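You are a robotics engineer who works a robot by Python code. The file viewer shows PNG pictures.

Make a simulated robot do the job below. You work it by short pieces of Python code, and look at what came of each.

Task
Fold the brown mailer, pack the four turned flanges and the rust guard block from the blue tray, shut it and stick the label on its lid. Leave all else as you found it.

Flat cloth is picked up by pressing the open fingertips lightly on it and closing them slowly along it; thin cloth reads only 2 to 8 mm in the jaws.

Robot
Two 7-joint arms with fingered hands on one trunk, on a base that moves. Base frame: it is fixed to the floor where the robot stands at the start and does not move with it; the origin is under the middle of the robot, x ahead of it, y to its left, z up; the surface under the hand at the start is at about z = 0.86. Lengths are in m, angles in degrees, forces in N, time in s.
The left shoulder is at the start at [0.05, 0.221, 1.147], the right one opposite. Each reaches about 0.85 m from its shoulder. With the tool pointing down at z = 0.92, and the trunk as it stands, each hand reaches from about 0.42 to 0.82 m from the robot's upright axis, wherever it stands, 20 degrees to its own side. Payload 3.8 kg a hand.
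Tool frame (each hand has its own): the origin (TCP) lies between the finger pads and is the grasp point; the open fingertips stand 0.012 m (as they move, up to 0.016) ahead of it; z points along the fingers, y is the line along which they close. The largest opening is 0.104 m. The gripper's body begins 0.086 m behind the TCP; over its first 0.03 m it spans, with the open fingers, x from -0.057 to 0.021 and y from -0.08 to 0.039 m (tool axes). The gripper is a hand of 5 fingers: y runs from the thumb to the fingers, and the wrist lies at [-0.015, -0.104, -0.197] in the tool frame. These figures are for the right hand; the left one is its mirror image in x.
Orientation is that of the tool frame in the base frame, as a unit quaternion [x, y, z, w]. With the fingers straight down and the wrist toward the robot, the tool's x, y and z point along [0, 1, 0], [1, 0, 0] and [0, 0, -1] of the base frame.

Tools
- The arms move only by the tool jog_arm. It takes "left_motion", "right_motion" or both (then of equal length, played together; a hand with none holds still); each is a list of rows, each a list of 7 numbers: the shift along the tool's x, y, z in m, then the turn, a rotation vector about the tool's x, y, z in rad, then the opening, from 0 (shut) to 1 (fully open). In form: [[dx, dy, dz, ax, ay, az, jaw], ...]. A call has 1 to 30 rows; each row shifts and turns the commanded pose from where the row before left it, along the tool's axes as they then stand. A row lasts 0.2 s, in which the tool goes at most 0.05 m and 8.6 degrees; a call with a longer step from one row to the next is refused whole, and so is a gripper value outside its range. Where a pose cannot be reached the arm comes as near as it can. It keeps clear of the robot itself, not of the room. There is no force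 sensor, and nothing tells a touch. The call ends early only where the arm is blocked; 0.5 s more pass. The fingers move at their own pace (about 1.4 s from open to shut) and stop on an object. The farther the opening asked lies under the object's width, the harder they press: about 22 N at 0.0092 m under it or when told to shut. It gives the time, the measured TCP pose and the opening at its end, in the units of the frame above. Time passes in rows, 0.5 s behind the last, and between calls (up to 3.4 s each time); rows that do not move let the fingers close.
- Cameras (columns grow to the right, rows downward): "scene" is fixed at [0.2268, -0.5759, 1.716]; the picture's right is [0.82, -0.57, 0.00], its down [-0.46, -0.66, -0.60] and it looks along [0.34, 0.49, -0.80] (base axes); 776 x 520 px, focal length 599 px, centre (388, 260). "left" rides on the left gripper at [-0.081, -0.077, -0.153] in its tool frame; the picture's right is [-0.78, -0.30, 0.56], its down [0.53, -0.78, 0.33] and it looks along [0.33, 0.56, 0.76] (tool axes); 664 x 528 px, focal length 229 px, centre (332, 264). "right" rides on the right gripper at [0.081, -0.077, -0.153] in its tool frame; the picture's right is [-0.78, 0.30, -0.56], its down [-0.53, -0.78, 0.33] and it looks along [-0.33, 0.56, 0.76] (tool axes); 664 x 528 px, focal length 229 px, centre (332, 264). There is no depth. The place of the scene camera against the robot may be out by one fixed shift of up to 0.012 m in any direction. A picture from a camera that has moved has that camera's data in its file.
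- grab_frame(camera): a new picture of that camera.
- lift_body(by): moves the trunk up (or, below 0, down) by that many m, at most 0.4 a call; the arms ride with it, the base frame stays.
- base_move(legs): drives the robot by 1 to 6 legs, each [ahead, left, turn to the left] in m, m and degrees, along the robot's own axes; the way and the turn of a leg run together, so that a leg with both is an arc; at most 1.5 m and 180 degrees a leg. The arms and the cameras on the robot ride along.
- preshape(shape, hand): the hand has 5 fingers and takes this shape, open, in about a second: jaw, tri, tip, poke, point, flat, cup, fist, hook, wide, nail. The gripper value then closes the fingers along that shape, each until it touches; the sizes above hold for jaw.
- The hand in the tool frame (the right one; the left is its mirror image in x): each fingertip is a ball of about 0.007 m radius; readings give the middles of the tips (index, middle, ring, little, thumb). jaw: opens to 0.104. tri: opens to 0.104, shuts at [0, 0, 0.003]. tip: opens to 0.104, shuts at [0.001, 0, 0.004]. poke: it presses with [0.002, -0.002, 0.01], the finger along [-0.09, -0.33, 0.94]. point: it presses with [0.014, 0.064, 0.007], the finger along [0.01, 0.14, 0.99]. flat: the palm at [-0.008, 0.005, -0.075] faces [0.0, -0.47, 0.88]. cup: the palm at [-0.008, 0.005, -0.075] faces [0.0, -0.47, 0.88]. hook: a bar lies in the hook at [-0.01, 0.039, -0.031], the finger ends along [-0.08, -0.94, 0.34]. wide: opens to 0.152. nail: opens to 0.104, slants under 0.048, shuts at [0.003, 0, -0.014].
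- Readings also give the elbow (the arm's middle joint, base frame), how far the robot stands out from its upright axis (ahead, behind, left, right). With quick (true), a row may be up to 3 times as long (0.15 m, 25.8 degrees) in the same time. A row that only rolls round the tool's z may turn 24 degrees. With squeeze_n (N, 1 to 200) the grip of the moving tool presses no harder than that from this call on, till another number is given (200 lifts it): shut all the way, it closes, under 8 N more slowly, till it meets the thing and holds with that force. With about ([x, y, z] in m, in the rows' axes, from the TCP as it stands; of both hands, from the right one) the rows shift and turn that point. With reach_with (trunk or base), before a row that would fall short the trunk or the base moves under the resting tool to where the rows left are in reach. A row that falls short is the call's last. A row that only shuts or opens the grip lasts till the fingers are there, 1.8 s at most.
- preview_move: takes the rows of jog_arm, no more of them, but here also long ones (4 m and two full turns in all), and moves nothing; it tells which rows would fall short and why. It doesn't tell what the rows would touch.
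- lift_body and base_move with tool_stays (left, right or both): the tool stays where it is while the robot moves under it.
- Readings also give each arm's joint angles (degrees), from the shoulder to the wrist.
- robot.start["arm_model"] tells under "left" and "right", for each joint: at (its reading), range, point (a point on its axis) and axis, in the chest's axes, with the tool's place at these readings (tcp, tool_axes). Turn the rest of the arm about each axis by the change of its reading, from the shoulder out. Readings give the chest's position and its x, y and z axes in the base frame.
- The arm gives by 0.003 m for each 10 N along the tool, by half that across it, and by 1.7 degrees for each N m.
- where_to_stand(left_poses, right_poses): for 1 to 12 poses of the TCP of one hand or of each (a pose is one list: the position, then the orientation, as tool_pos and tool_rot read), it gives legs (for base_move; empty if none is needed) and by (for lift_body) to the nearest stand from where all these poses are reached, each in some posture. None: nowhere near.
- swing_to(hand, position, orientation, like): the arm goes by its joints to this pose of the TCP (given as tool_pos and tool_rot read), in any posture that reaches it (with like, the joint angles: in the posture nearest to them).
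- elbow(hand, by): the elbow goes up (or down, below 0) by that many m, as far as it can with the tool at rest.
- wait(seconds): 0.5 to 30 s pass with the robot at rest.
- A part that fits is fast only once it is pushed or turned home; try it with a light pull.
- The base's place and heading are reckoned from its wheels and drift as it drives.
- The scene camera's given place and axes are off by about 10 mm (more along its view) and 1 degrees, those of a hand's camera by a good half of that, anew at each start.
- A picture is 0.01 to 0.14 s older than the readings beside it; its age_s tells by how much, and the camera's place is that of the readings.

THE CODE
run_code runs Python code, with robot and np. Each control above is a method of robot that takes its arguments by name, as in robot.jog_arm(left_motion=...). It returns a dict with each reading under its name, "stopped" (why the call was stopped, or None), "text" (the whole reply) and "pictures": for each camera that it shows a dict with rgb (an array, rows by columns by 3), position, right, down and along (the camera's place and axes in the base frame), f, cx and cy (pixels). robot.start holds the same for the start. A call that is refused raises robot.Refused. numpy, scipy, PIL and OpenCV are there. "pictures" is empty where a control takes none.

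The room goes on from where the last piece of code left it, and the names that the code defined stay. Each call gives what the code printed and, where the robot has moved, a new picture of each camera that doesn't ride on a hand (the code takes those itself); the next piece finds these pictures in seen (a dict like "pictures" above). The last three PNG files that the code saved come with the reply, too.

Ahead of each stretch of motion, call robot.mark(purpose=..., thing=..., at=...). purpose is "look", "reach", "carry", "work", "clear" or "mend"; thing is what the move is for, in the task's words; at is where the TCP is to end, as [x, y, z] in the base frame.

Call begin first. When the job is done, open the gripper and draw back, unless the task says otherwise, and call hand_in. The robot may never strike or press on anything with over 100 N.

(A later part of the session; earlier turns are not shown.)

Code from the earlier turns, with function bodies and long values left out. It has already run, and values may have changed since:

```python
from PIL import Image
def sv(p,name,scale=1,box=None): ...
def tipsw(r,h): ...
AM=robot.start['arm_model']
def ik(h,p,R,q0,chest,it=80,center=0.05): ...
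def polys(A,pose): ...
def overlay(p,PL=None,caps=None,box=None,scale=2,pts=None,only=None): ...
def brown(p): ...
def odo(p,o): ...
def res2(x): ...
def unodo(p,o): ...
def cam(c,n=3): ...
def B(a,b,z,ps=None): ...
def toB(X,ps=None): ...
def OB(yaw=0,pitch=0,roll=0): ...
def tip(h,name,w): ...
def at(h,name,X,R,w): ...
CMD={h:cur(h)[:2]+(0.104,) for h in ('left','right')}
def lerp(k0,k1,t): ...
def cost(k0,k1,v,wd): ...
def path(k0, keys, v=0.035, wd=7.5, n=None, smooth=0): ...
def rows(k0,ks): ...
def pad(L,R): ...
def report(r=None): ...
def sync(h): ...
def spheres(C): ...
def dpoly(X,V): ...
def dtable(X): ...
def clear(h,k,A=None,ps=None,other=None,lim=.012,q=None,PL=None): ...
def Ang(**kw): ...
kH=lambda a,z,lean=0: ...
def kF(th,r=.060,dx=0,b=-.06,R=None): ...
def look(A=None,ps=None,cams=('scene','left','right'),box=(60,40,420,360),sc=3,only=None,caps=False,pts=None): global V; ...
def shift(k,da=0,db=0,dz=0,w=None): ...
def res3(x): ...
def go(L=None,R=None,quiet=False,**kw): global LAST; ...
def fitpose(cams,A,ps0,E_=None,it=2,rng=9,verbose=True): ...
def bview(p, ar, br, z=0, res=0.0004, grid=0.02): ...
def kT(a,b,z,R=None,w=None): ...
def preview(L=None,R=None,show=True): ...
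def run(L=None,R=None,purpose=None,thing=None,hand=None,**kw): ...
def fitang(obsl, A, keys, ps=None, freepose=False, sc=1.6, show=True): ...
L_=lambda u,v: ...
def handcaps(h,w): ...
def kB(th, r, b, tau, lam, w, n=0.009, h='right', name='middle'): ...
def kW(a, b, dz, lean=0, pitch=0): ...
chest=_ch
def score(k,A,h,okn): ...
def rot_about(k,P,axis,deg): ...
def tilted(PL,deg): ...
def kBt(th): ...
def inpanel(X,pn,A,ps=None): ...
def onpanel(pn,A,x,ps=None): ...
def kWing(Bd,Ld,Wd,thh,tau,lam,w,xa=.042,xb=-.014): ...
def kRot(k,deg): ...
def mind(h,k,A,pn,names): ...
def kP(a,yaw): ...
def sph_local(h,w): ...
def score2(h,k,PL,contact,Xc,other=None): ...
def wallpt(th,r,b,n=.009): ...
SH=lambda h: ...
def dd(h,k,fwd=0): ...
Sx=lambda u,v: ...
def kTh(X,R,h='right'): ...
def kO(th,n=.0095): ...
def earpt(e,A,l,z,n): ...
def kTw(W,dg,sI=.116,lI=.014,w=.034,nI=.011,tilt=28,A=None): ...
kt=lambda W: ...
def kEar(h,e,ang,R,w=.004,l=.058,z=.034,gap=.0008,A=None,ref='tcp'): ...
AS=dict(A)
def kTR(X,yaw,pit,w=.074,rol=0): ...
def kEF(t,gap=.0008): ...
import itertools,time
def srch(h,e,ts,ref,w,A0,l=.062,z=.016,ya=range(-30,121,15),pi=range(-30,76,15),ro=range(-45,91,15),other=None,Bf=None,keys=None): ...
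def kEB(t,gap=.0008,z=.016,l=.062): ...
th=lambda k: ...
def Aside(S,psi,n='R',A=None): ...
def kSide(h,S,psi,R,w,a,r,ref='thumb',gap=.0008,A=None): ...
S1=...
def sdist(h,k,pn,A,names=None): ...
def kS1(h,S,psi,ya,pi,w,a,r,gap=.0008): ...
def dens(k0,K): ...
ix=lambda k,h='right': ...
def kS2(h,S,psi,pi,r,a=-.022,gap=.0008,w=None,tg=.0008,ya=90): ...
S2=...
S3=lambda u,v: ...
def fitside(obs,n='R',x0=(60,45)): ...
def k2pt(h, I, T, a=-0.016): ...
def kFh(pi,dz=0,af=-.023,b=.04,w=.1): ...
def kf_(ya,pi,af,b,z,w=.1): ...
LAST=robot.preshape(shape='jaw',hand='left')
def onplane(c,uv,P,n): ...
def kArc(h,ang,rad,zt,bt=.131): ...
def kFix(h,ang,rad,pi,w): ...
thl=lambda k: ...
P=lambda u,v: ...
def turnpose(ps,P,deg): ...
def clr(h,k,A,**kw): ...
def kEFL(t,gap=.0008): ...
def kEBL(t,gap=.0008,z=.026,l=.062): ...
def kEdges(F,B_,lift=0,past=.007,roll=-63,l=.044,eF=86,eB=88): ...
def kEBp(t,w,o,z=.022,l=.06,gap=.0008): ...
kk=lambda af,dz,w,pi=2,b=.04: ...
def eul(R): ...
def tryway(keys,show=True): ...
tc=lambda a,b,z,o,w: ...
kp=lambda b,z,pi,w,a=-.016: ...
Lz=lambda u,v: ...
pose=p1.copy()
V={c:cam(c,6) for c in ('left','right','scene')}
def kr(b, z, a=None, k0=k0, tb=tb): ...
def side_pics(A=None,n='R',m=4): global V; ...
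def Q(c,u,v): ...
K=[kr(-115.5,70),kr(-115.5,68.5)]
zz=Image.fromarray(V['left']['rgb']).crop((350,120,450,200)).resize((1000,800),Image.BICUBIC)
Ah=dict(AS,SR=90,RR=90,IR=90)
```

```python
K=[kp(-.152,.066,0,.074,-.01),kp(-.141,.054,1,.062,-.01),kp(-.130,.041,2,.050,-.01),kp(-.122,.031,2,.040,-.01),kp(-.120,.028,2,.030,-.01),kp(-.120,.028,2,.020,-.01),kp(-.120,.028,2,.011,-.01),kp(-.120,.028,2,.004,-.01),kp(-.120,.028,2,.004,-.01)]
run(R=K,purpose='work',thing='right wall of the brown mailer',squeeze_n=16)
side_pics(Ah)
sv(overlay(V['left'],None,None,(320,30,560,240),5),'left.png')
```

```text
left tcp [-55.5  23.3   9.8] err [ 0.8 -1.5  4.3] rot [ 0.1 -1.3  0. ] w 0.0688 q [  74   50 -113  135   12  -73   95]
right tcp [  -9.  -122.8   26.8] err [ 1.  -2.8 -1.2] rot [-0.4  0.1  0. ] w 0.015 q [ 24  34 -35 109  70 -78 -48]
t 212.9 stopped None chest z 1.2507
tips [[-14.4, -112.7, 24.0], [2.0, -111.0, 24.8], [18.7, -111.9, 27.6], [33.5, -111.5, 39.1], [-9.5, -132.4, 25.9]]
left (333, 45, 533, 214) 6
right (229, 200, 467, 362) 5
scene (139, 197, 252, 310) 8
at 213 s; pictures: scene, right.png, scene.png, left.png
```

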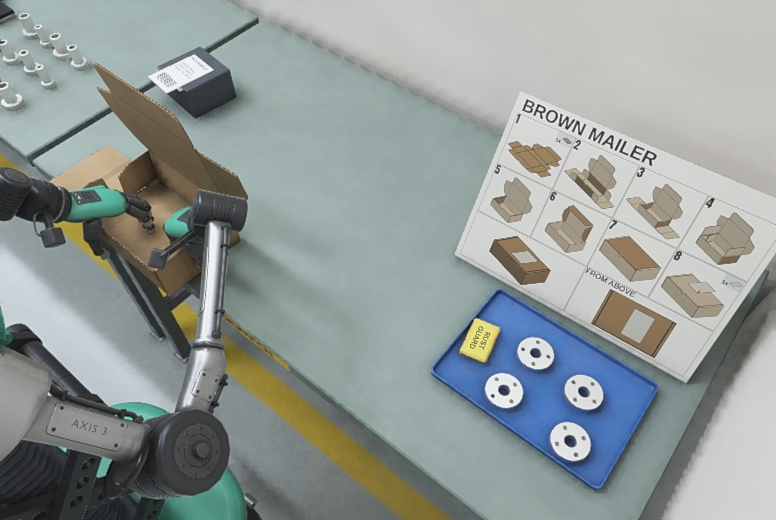

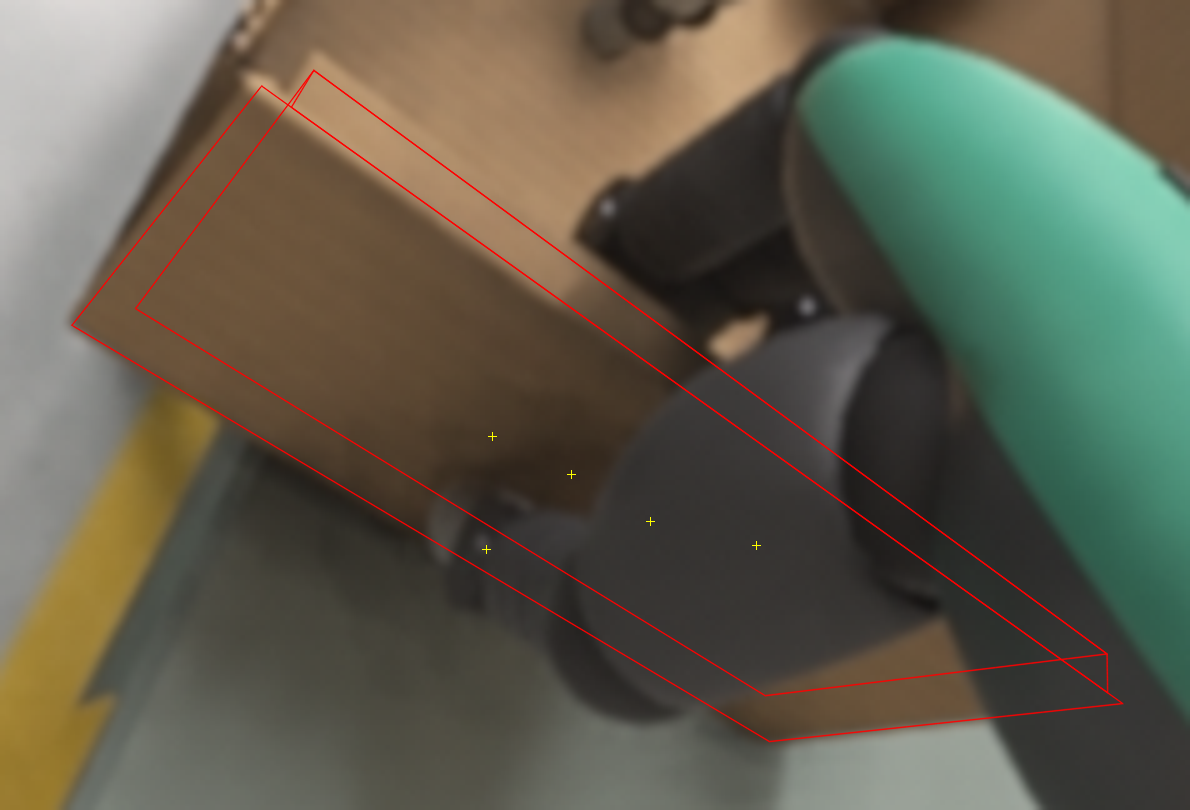

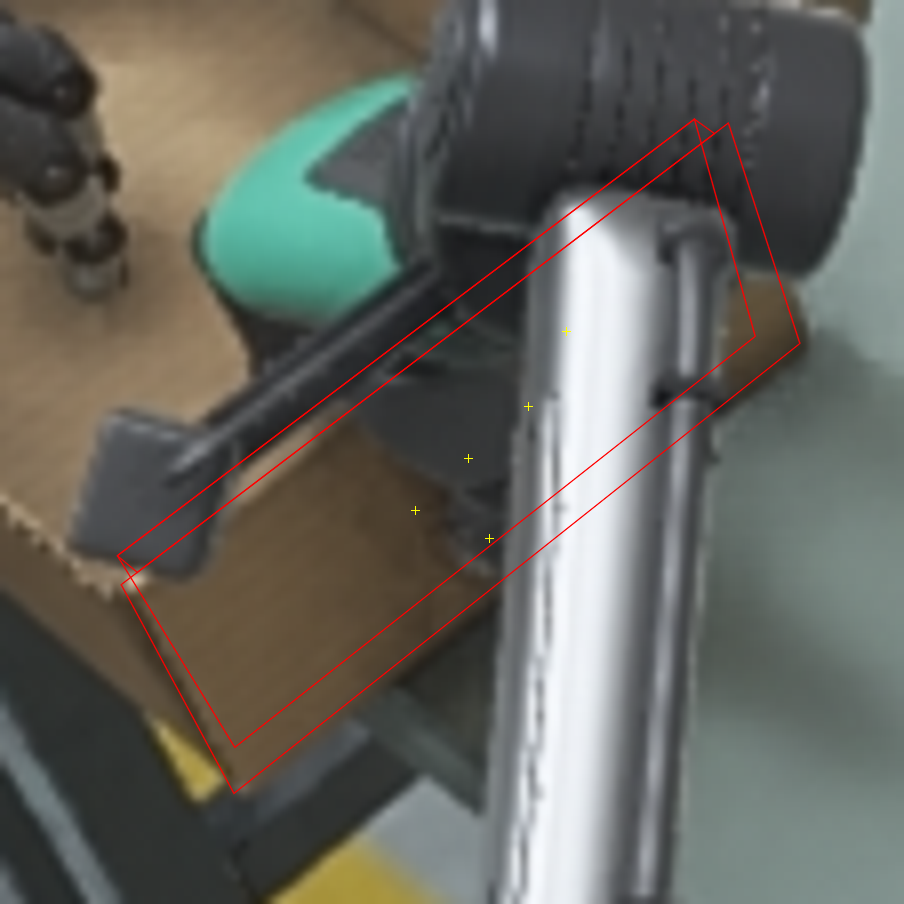

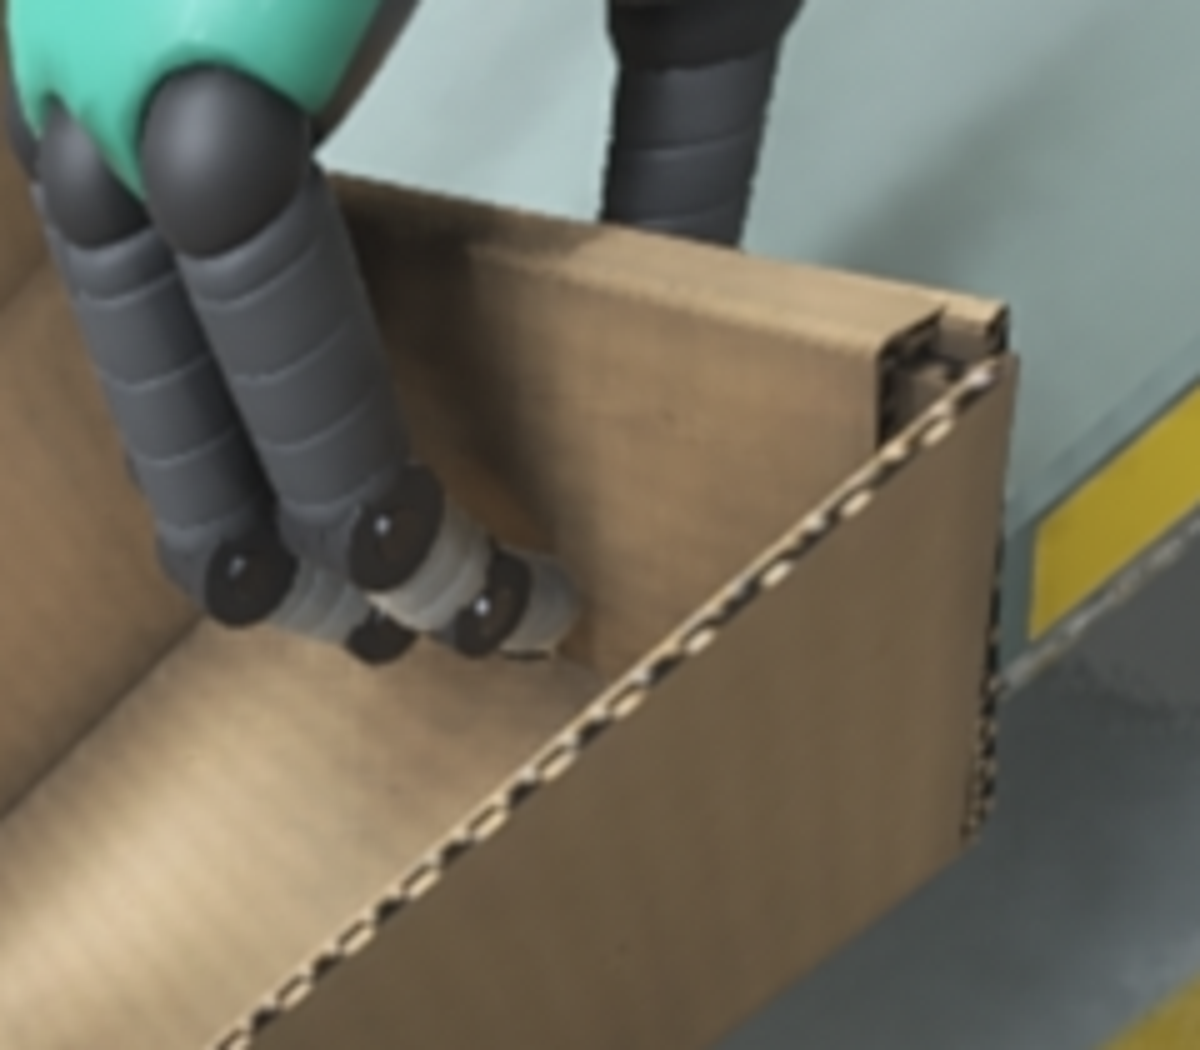

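```python
K=[kp(-.1215,.028,2,.016,-.01),kp(-.1215,.029,2,.028,-.01),kp(-.120,.033,1,.042,-.01),kp(-.118,.040,0,.056,-.01),kp(-.116,.048,0,.068,-.01)]
run(R=K,purpose='clear',thing='right wall of the brown mailer',squeeze_n=200)
side_pics(Ah)
sv(overlay(V['left'],None,None,(320,30,560,240),5),'left.png')
```

```text
left tcp [-55.8  23.4   9.6] err [ 0.5 -1.4  4.1] rot [ 0.  -1.2  0. ] w 0.0716 q [  74   50 -113  135   12  -73   95]
right tcp [  -9.9 -115.7   47.2] err [ 0.1  0.3 -0.8] rot [0.  0.1 0.1] w 0.0636 q [ 27  34 -36 111  69 -81 -44]
t 215.1 stopped None chest z 1.2503
tips [[-15.7, -74.8, 43.7], [1.4, -74.6, 43.0], [18.1, -75.0, 46.7], [32.5, -74.2, 58.5], [-9.8, -156.2, 43.7]]
left (333, 44, 533, 214) 6
right (217, 226, 441, 369) 5
scene (139, 197, 252, 310) 8
at 215 s; pictures: scene, right.png, scene.png, left.png
```

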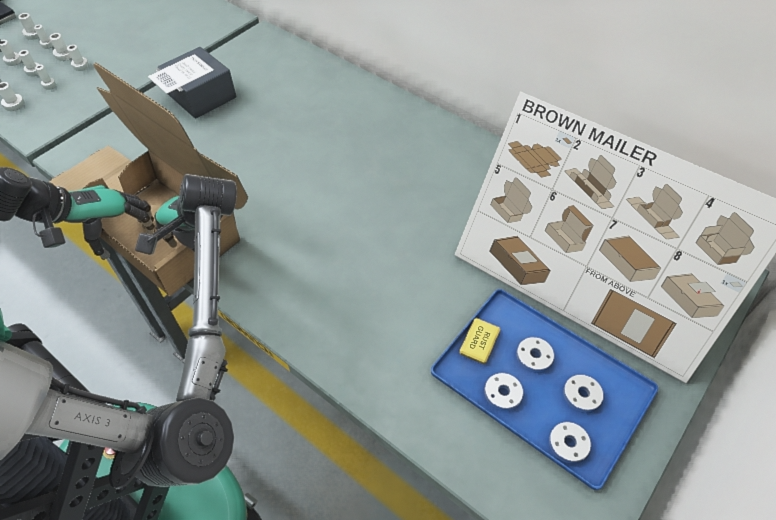

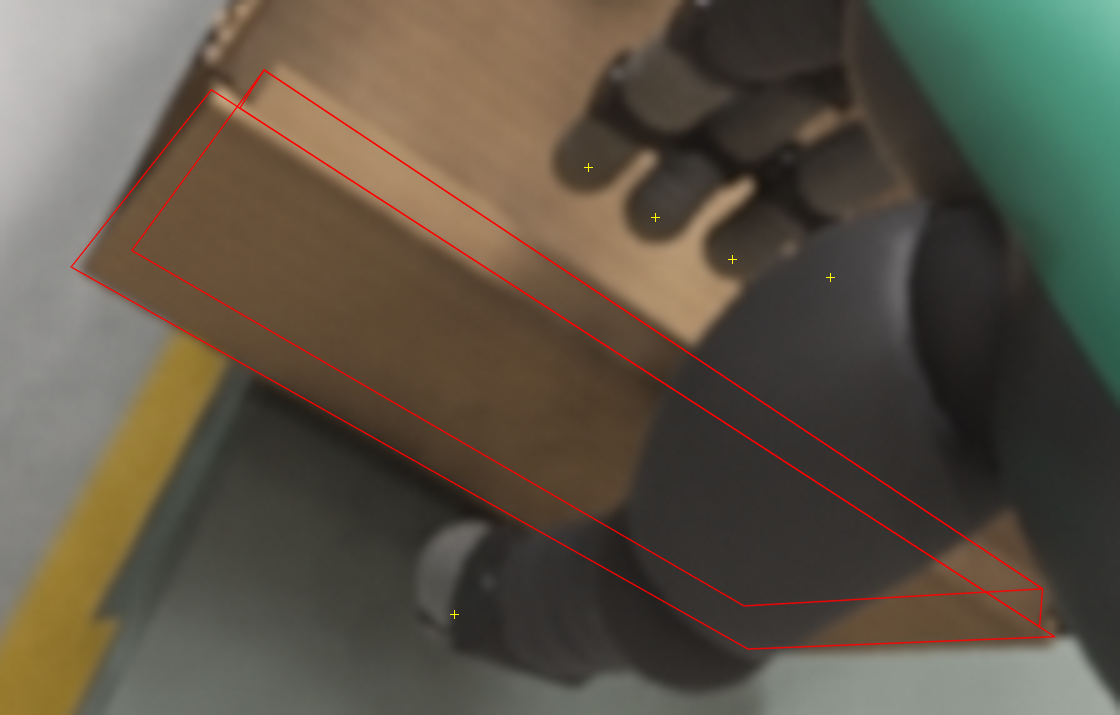

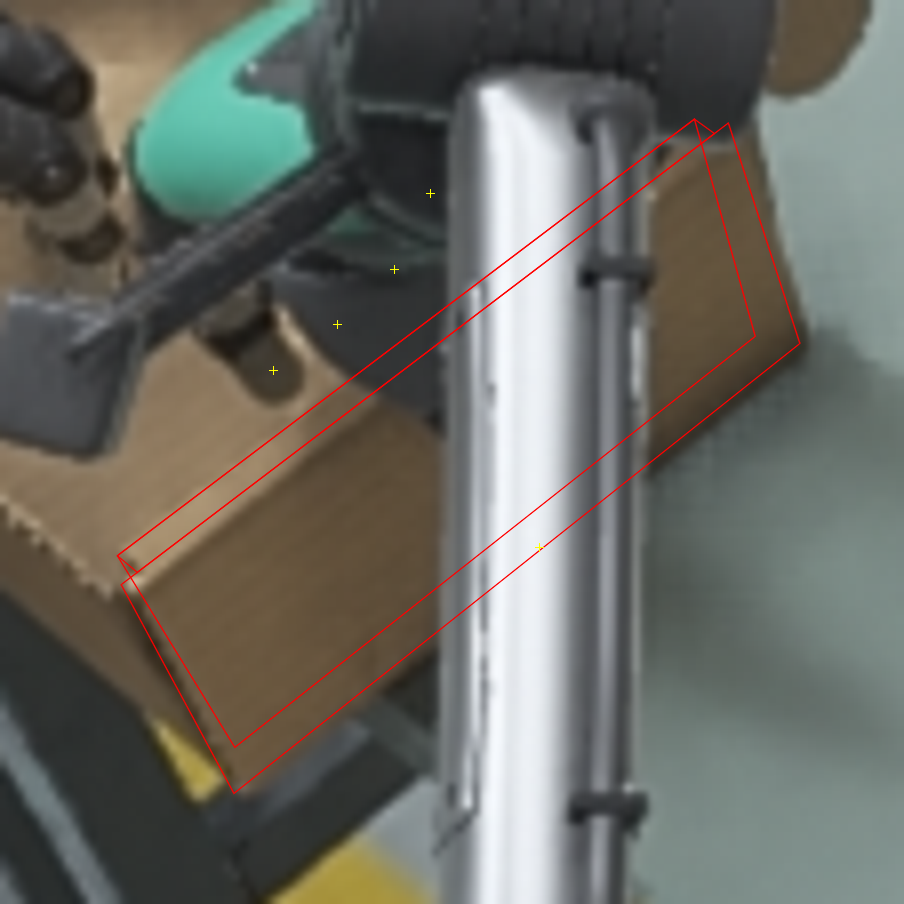

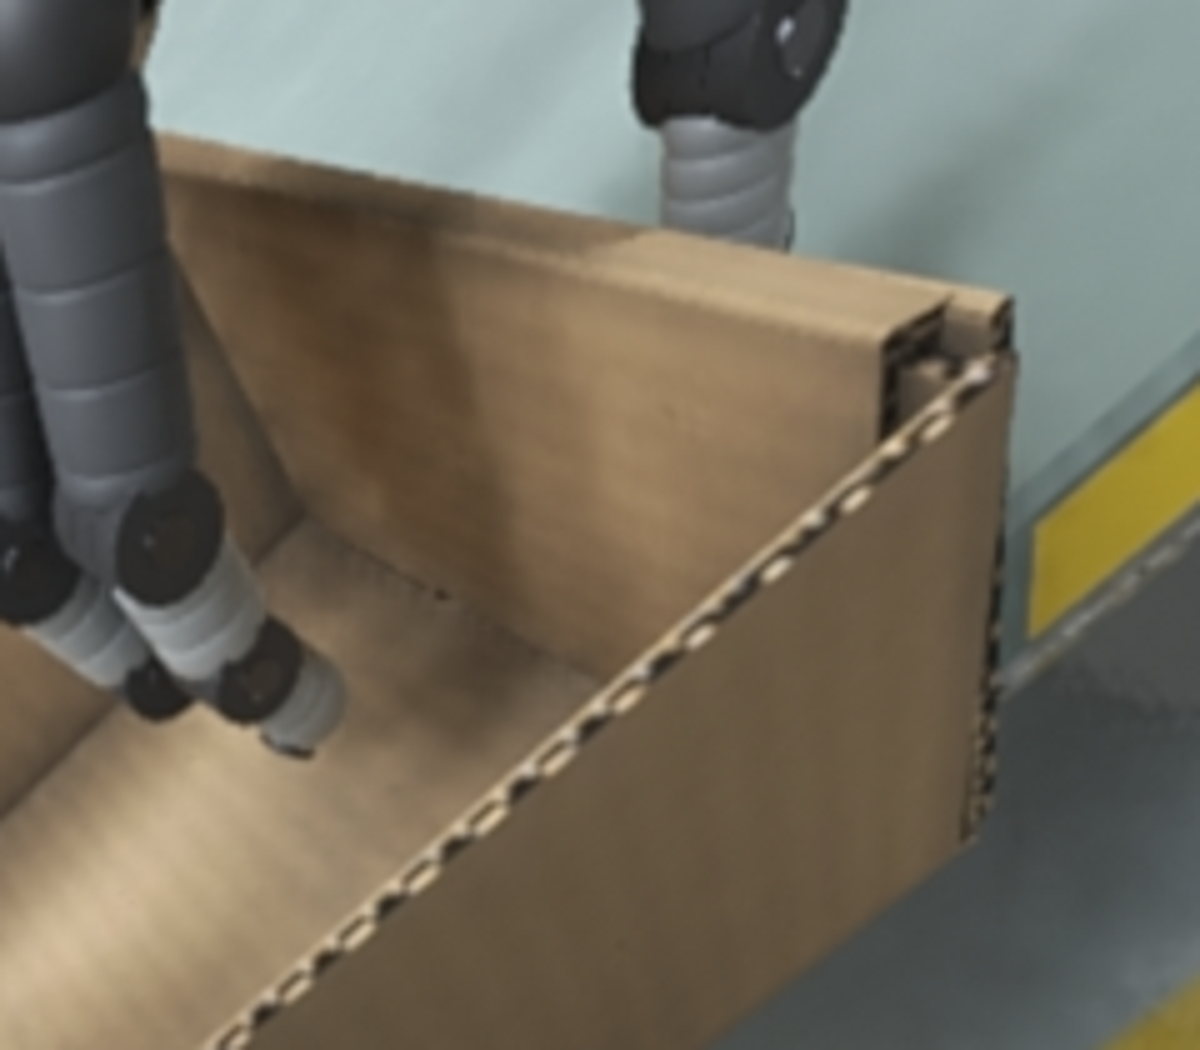

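```python
AS.update(SR=90,RR=90,IR=90,F=90,B=88,EFR=90,EBR=90)
look(AS,box=(30,40,330,340),sc=4)
print([ (j['range']) for j in robot.start['arm_model']['left']['joints']] if 'joints' in robot.start['arm_model']['left'] else robot.start['arm_model']['left'].keys())
```

```text
dict_keys(['at', 'range', 'point', 'axis', 'slides', 'tcp', 'tool_axes', 'P', 'Ax', 'R0', 'rng'])
at 215 s; pictures: scene.png, left.png, right.png
```

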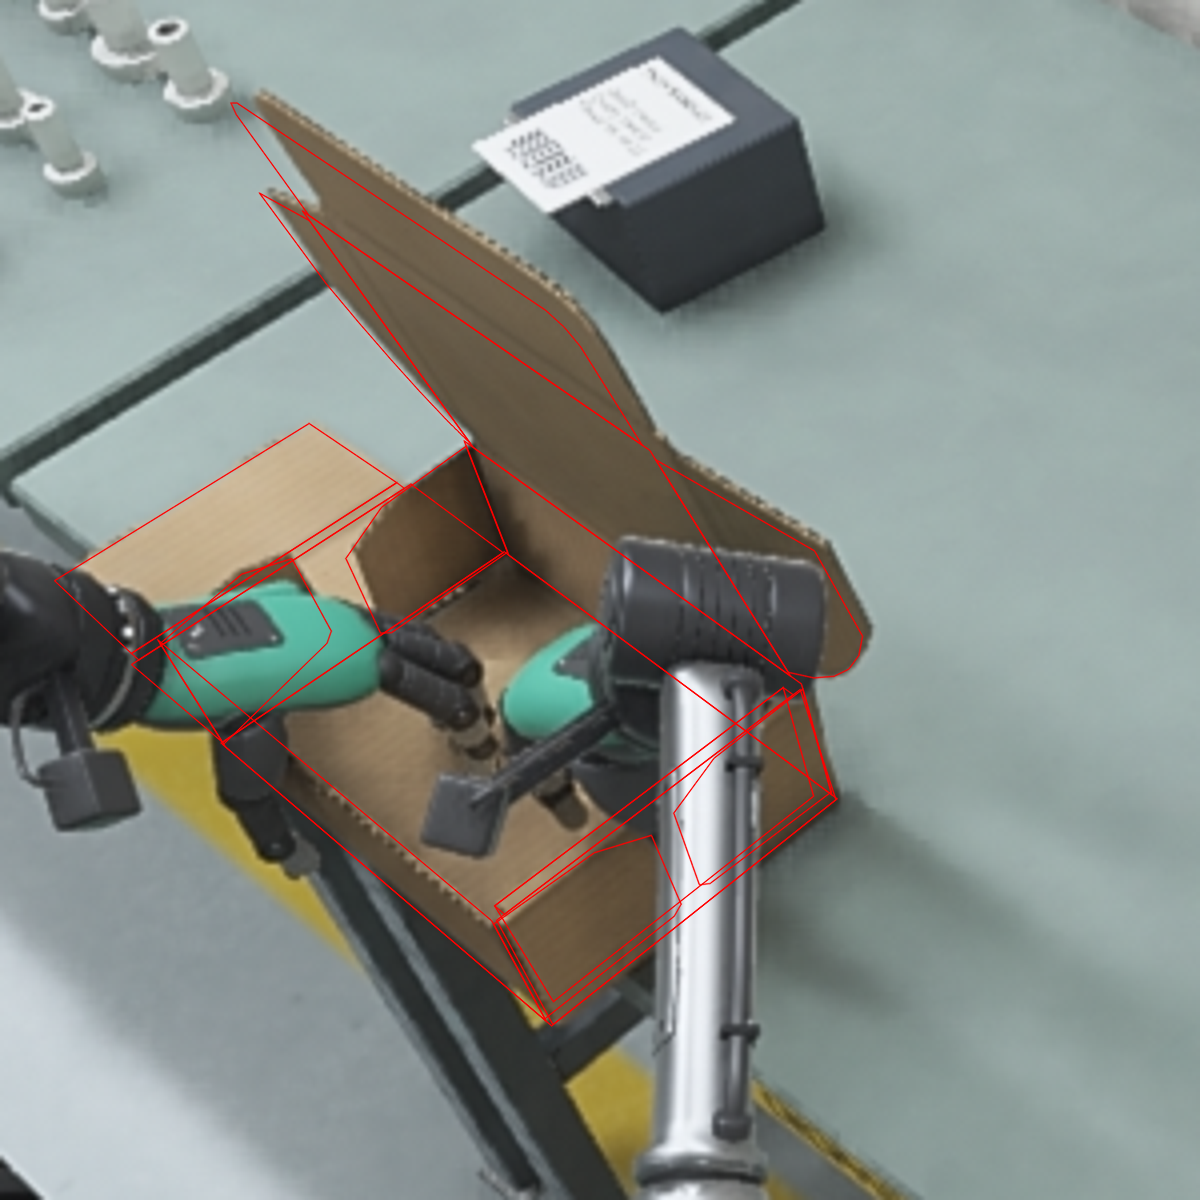

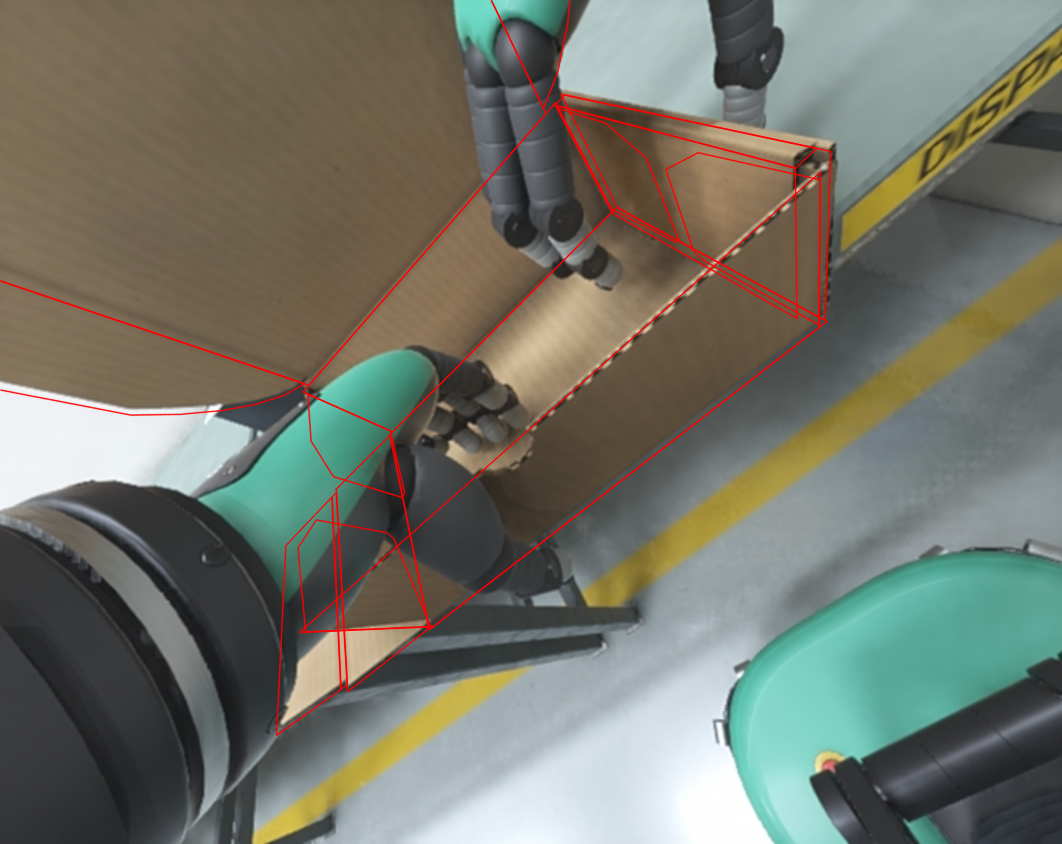

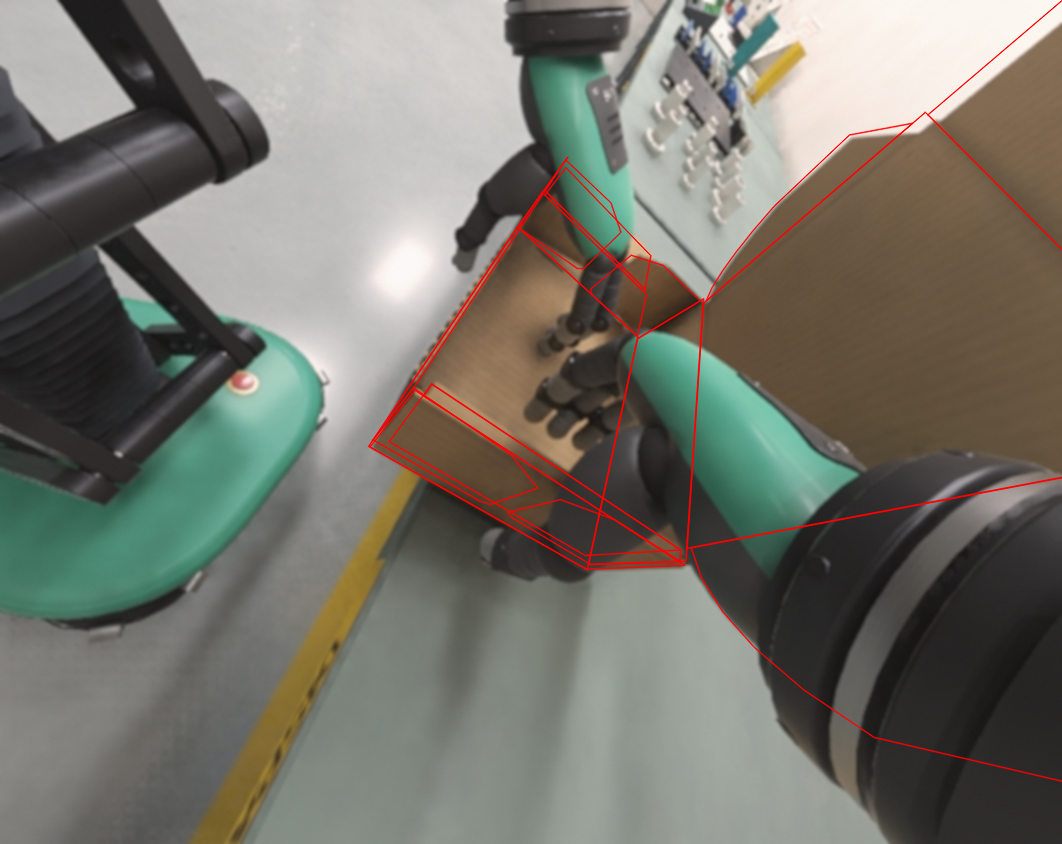

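```python
AS.update(B=86,LID=11.5,EFL=77)
print(AM['left']['rng'].tolist())
kH=kp(-.104,.002,0,.096,-.004)
print('holder',clr('right',kH,AS,other=CMD['left']))
thl_=lambda a,b,z,ya,pi,w,ro=0: at('left','thumb',B(a,b,z),OB(ya,pi,ro),w)
print('thumb now',(toB(tipsw(LAST,'left')[4])*1000).round(), 'edge a at b=.26', [round(float(a),3) for a in np.arange(-.08,0,.002) if dtable(B(a,.26,-.01)[None])[0]<0][:1])
k1,A_,nm=kS1('left',0,0,55,88,.06,-.062,.056); print((toB(k1[0]+k1[1]@tip('left','thumb',.06))*1000).round(1),nm)
keys=[thl_(-.105,.045,.016,-14,4,.09),thl_(-.118,.09,.030,-32,18,.096),thl_(-.116,.15,.038,-50,44,.09),thl_(-.112,.22,.010,-53,68,.075),thl_(-.100,.265,-.016,-55,86,.06),thl_(-.080,.264,-.016,-55,88,.06),thl_(-.062,.262,-.015,-55,88,.06)]
K=path(CMD['left'],keys,v=.03,wd=7.5,smooth=1)
q=np.array(LAST['left_joint angles'],float)
for k in K: print((toB(k[0])*1000).round(),clr('left',k,AS,other=kH,q=q,lim=.008),dd('left',k))
preview(L=K)
```

```text
[[-66.0, 170.0], [-23.0, 147.0], [-147.0, 147.0], [2.0, 144.0], [-164.0, 164.0], [-115.0, 115.0], [-172.0, 172.0]]
holder base:index3,-6 EFR:thumb0,1 EBR:thumb0,5 SR:thumb0,-8 RR:thumb0,-8 IR:thumb0,-1 table:index3,-7
thumb now [-99.  30.   3.] edge a at b=.26 [-0.046]
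[-62.  261.7 -15.1] thumb1
[-56.  32.  19.] q[64, 57, -102, 137, 10, -69, 83] F:thumb0,-7 0.285
[-61.  42.  30.] q[56, 65, -95, 140, 4, -60, 77] F:thumb0,3 0.268
[-67.  52.  39.] q[48, 72, -90, 143, -2, -50, 73]  0.257
[-73.  64.  47.] q[41, 80, -85, 144, -11, -38, 75]  0.253
[-78.  77.  55.] q[34, 86, -81, 143, -29, -26, 88]  0.256
[-83.  91.  61.] q[29, 91, -78, 140, -66, -20, 122]  0.27
[-87. 105.  68.] q[23, 95, -75, 136, -104, -24, 158]  0.289
[-91. 124.  69.] q[-17, 98, -41, 130, -118, -39, 171]  0.318
[-95. 144.  70.] q[-51, 110, -16, 123, -115, -62, 171]  0.351
[-99. 171.  62.] q[-66, 115, -9, 113, -116, -78, 172]  0.393
[-101.  196.   54.] q[-66, 113, -11, 110, -119, -86, 172] UNREACH 21mm 4deg  0.436
[-102.  222.   45.] q[-66, 111, -13, 107, -122, -92, 172] UNREACH 44mm 8deg  0.48
[-101.  245.   32.] q[-66, 100, -8, 104, -130, -92, 172] UNREACH 64mm 14deg  0.525
[-92. 265.  21.] q[-66, 100, -7, 101, -131, -97, 172] UNREACH 89mm 18deg  0.566
[-62. 263.  22.] q[-66, 102, -5, 102, -128, -95, 172] UNREACH 99mm 19deg IL:thumb1,1 table:thumb3,8 0.578
preview(15 rows): left hand would fall short: row 11, 12, 13, 14, 15 (row 11: joint 1, 7 at its end (1 is at the shoulder); short by 0.025 m and 7.0 degrees; another posture of the arm reaches the last pose; with reach_with the robot looks for a place from which the rows are in reach)
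at 215 s; pictures: scene
```

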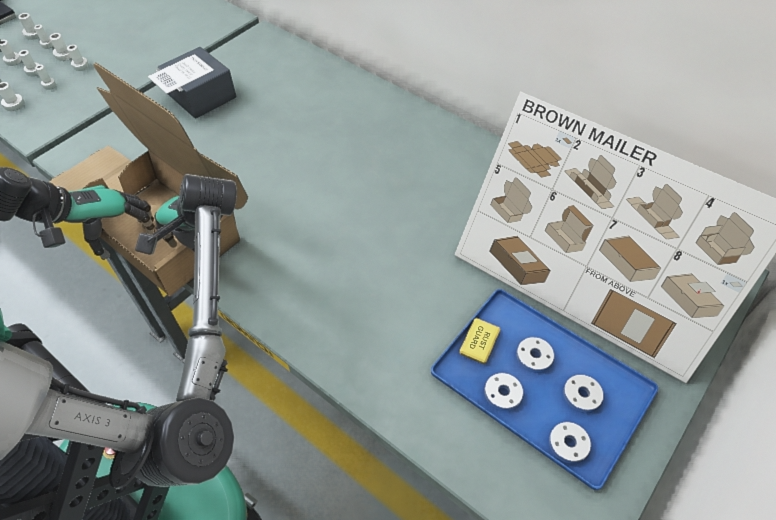

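```python
q0=np.array(LAST['left_joint angles'],float)
kend=thl_(-.062,.262,-.015,-55,88,.06)
seen_=[]
rng=np.random.default_rng(0)
for i in range(30):
    qq,ep,er,Ps=ik('left',kend[0],kend[1],rng.uniform(*AM['left']['rng'].T),chest(),it=120)
    if ep<.002 and er<1: seen_.append(np.r_[qq.round(),(toB(Ps[3])*1000).round()])
print(np.array(seen_).astype(int)[:14])
def track(h,K,q0):
    q=np.array(q0,float); out=[]
    for k in K:
        q,ep,er,Ps=ik(h,k[0],k[1],q,chest(),it=30); out.append(np.r_[q,ep*1000,er])
    return np.array(out)
res=[]
for b1,ya1,pi1,ro1 in itertools.product((.07,.10),(-40,-25,-10),(14,24),(-15,0,15)):
  for b2,ya2,pi2 in ((.15,-50,42),(.17,-35,45),(.13,-60,45)):
    keys=[thl_(-.105,.04,.018,-12,3,.09),thl_(-.118,b1,.028,ya1,pi1,.096,ro1),thl_(-.116,b2,.036,ya2,pi2,.09,ro1),thl_(-.112,.22,.010,-53,68,.075),thl_(-.100,.265,-.016,-55,86,.06),kend]
    K=path(CMD['left'],keys,v=.03,wd=7.5,smooth=1); T=track('left',K,q0)
    res.append((T[:,7].max().round(),np.abs(np.diff(np.vstack([q0,T[:,:7]]),axis=0)).max().round(),min(dd('left',k) for k in K),(b1,ya1,pi1,ro1,b2,ya2,pi2),T[-1,:7].round().tolist()))
res.sort(key=lambda r:(r[0]>2,r[1]))
for r in res[:14]: print(r)
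```

```text
[[  -5   37   -8   55   -6  102   50 -382  331  149]
 [  17   56  -71   55 -144 -108 -152 -322  386  210]
 [   1   13   35   55  132 -112 -110 -361  242  105]
 [   4   51  -43   55   20  104   35 -352  373  188]
 [  -6   35   -4   55  -10  102   51 -383  324  144]
 [   1   13   35   55  132 -112 -110 -361  242  105]
 [   1   13   35   55  133 -112 -110 -361  242  105]
 [  -5   38   -9   55   -5  102   49 -381  333  151]
 [  -3   44  -23   55    6  102   43 -372  353  167]
 [   1   13   35   55  132 -112 -110 -361  242  105]
 [  -5   39  -11   55   -4  102   48 -380  336  153]
 [  -6   36   -6   55   -8  102   51 -383  326  146]]
(np.float64(0.0), np.float64(29.0), 0.271, (0.07, -40, 24, -15, 0.13, -60, 45), [1.0, 49.0, -34.0, 55.0, 14.0, 103.0, 38.0])
(np.float64(0.0), np.float64(30.0), 0.277, (0.07, -40, 14, -15, 0.15, -50, 42), [8.0, 54.0, -52.0, 55.0, 26.0, 105.0, 33.0])
(np.float64(0.0), np.float64(38.0), 0.271, (0.07, -40, 24, -15, 0.15, -50, 42), [-6.0, 35.0, -4.0, 55.0, -10.0, 102.0, 52.0])
(np.float64(0.0), np.float64(46.0), 0.277, (0.07, -40, 14, -15, 0.13, -60, 45), [8.0, 54.0, -53.0, 55.0, 26.0, 105.0, 33.0])
(np.float64(0.0), np.float64(46.0), 0.27, (0.1, -40, 24, -15, 0.13, -60, 45), [0.0, 48.0, -34.0, 55.0, 14.0, 103.0, 39.0])
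(np.float64(0.0), np.float64(57.0), 0.27, (0.07, -25, 14, -15, 0.13, -60, 45), [-6.0, 34.0, -3.0, 55.0, -11.0, 102.0, 52.0])
(np.float64(0.0), np.float64(65.0), 0.27, (0.1, -40, 24, -15, 0.15, -50, 42), [-6.0, 34.0, -1.0, 55.0, -12.0, 103.0, 53.0])
(np.float64(0.0), np.float64(81.0), 0.277, (0.07, -40, 14, -15, 0.17, -35, 45), [-6.0, 33.0, 1.0, 55.0, -14.0, 103.0, 54.0])
(np.float64(0.0), np.float64(93.0), 0.275, (0.1, -40, 14, -15, 0.17, -35, 45), [-6.0, 33.0, 0.0, 55.0, -13.0, 103.0, 54.0])
(np.float64(0.0), np.float64(94.0), 0.275, (0.1, -40, 14, -15, 0.13, -60, 45), [1.0, 14.0, 35.0, 55.0, 133.0, -112.0, -110.0])
(np.float64(0.0), np.float64(123.0), 0.275, (0.1, -40, 14, -15, 0.15, -50, 42), [1.0, 14.0, 35.0, 55.0, 133.0, -112.0, -110.0])
(np.float64(100.0), np.float64(34.0), 0.244, (0.1, -10, 14, 0, 0.13, -60, 45), [-66.0, 102.0, -5.0, 102.0, -128.0, -95.0, 172.0])
(np.float64(100.0), np.float64(35.0), 0.241, (0.1, -10, 24, 0, 0.17, -35, 45), [-66.0, 102.0, -5.0, 102.0, -128.0, -95.0, 172.0])
(np.float64(101.0), np.float64(36.0), 0.242, (0.07, -10, 14, 0, 0.15, -50, 42), [-66.0, 101.0, -5.0, 103.0, -128.0, -95.0, 172.0])
at 215 s; pictures: none, as the robot has not moved
```

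```python
keysA=[thl_(-.108,.036,.018,-16,4,.094,-4),thl_(-.120,.07,.030,-40,19,.096,-15),thl_(-.116,.145,.038,-55,44,.09,-15),thl_(-.112,.22,.010,-54,68,.075,-5),thl_(-.100,.265,-.018,-55,86,.06),thl_(-.080,.264,-.018,-55,88,.06),thl_(-.062,.262,-.017,-55,88,.06)]
KA=path(CMD['left'],keysA,v=.03,wd=6.5,smooth=1)
q=q0.copy()
for k in KA: print((toB(k[0])*1000).round(),clr('left',k,AS,other=kH,q=q,lim=.008),dd('left',k))
preview(L=KA)
print('stage 1')
for S,psi,ya,pi,r in S1[:8]:
    k,A_,nm=kS1('left',S,psi,ya,pi,.06,-.062+.018*min(1,S/55),r); A_['EFL']=77 if S<60 else 90
    print(S,(toB(k[0])*1000).round(),nm,clr('left',k,A_,other=kH,q=q,lim=.008),dd('left',k))
print('stage 2')
for S,psi,pi,r,w,tg in S2:
    k,A_,nm=kS2('left',S,psi,pi,r,w=w,tg=tg); A_['EFL']=90
    print(S,psi,(toB(k[0])*1000).round(),k[2],nm,clr('left',k,A_,other=kH,q=q,lim=.006),dd('left',k))
```

```text
[-56.  22.  18.] q[64, 57, -102, 136, 12, -66, 84] F:thumb0,-7 0.289
[-60.  24.  26.] q[57, 62, -94, 138, 11, -57, 77] F:thumb0,-3 0.281
[-64.  26.  32.] q[51, 68, -89, 139, 11, -48, 72] F:thumb0,2 0.277
[-69.  30.  37.] q[47, 72, -85, 139, 12, -38, 67] F:thumb0,7 0.276
[-74.  33.  42.] q[43, 76, -82, 138, 14, -27, 62]  0.28
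[-78.  42.  48.] q[40, 80, -80, 137, 15, -16, 58]  0.286
[-82.  52.  53.] q[40, 84, -80, 135, 17, -4, 53]  0.296
[-85.  65.  59.] q[36, 87, -78, 132, 15, 8, 53]  0.31
[-89.  82.  65.] q[30, 89, -73, 128, 17, 20, 47]  0.327
[-92. 100.  69.] q[26, 90, -72, 124, 18, 31, 43]  0.347
[-95. 122.  69.] q[23, 90, -72, 118, 22, 42, 36]  0.369
[-97. 144.  68.] q[20, 89, -71, 113, 24, 53, 31]  0.393
[-99. 166.  63.] q[16, 88, -71, 107, 28, 62, 25]  0.417
[-101.  188.   57.] q[13, 85, -71, 100, 30, 72, 21]  0.443
[-102.  209.   49.] q[10, 80, -69, 92, 31, 81, 20]  0.472
[-102.  230.   39.] q[7, 74, -66, 83, 31, 90, 20]  0.503
[-101.  249.   28.] q[4, 66, -60, 72, 29, 98, 23]  0.537
[-91. 265.  19.] q[3, 57, -52, 59, 26, 105, 29]  0.568
[-62. 263.  20.] q[5, 51, -46, 54, 21, 104, 35] IL:thumb1,3 table:thumb3,8 0.579
preview(19 rows): every row is in reach
stage 1
0.0 [-62. 262.  22.] thumb1 q[3, 51, -41, 55, 18, 103, 36] IL:thumb1,1 table:thumb3,8 0.577
10.0 [-59. 260.  65.] thumb1 q[-3, 58, -35, 68, 20, 97, 37] IL:thumb1,1 0.546
25.0 [-53. 241. 105.] thumb3 q[-8, 66, -31, 81, 21, 90, 37] IL:thumb3,1 0.509
40.0 [-47. 215. 133.] thumb3 q[-9, 73, -30, 91, 22, 82, 37] IL:thumb3,1 0.476
55.0 [-41. 183. 154.] thumb3 q[-8, 78, -30, 99, 22, 75, 38] IL:thumb3,1 0.448
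70.0 [-41. 145. 166.] thumb3 q[-4, 79, -31, 106, 20, 67, 40] IL:thumb3,1 0.422
85.0 [-40. 107. 168.] thumb3 q[1, 77, -33, 110, 13, 59, 45] IL:thumb3,1 0.404
91.0 [-40.  83. 161.] thumb3 q[6, 75, -36, 111, 6, 54, 51] IL:thumb3,1 0.399
stage 2
55 32 [-16. 203.  85.] 0.075 middle3 q[26, 58, -45, 66, -13, 95, 64] IL:middle3,1 0.551
68 40 [-16. 168.  92.] 0.08 middle3 q[26, 60, -47, 75, -13, 87, 65] IL:middle3,1 0.527
80 48 [-16. 137.  88.] 0.085 index3 q[27, 61, -49, 81, -15, 80, 65] IL:index3,1 0.509
91 58 [-16. 111.  78.] 0.087 middle3 q[29, 62, -51, 87, -20, 72, 67] IL:middle3,1 0.491
91 75 [-16. 105.  74.] 0.0738 index3 q[32, 65, -54, 93, -27, 65, 73] SL:thumb3,6 IL:index3,1 0.471
91 92 [-16. 102.  68.] 0.0621 index3 q[37, 67, -58, 99, -36, 59, 82] EFL:thumb3,6 SL:thumb3,3 IL:index3,1 0.45
91 108 [-16. 101.  62.] 0.052 index3 q[43, 68, -62, 103, -48, 55, 93] EFL:thumb3,4 SL:thumb3,2 IL:index3,1 0.432
91 124 [-16. 104.  56.] 0.0435 index3 q[49, 68, -66, 107, -60, 54, 104] EFL:thumb3,4 SL:thumb3,2 RL:thumb1,4 IL:index3,1 0.419
91 140 [-16. 107.  50.] 0.0346 middle3 q[52, 67, -69, 108, -68, 55, 112] EFL:thumb1,3 SL:thumb1,1 RL:thumb1,3 IL:middle3,1 0.412
91 155 [-16. 112.  45.] 0.0253 middle3 q[54, 67, -70, 109, -72, 56, 116] EFL:thumb1,3 SL:thumb1,1 RL:thumb1,3 IL:middle3,1 0.409
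91 168 [-16. 116.  42.] 0.0169 middle3 q[55, 67, -71, 109, -75, 57, 117] EFL:thumb1,3 SL:thumb1,1 RL:thumb1,4 IL:middle3,1 0.409
91 180 [-16. 120.  40.] 0.0091 little3 q[56, 66, -72, 109, -77, 57, 119] EFL:thumb1,4 EBL:ring3,1 SL:thumb1,1 RL:thumb1,5 IL:little3,1 0.407
at 215 s; pictures: scene
```

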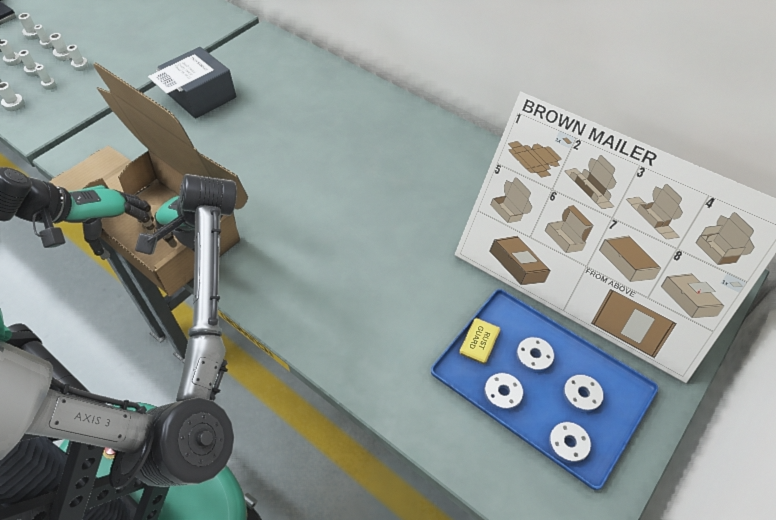

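```python
KR=[kp(-.112,.036,0,.08,-.008),kp(-.107,.022,0,.092,-.005),kp(-.104,.011,0,.096,-.004),kp(-.104,.005,0,.096,-.004),kp(-.104,.002,0,.096,-.004)]
KL=[CMD['left']]*4+KA[:-1]
run(L=KL,R=KR,purpose='reach',thing='left side wall of the brown mailer',hand='left')
look(AS,box=(20,40,320,340),sc=4)
```

```text
left tcp [-92.  263.7  20.8] err [-0.5 -0.8  1.8] rot [ 0.3 -0.2 -0.1] w 0.0595 q [ 13  60 -70  60  35 108  24]
right tcp [  -4.  -103.5   10.6] err [0.  0.5 8.6] rot [ 2.2 -0.5  0.2] w 0.0953 q [ 25  31 -37 105  67 -76 -49]
t 221.4 stopped None chest z 1.2489
at 221 s; pictures: scene, scene.png, left.png, right.png
```

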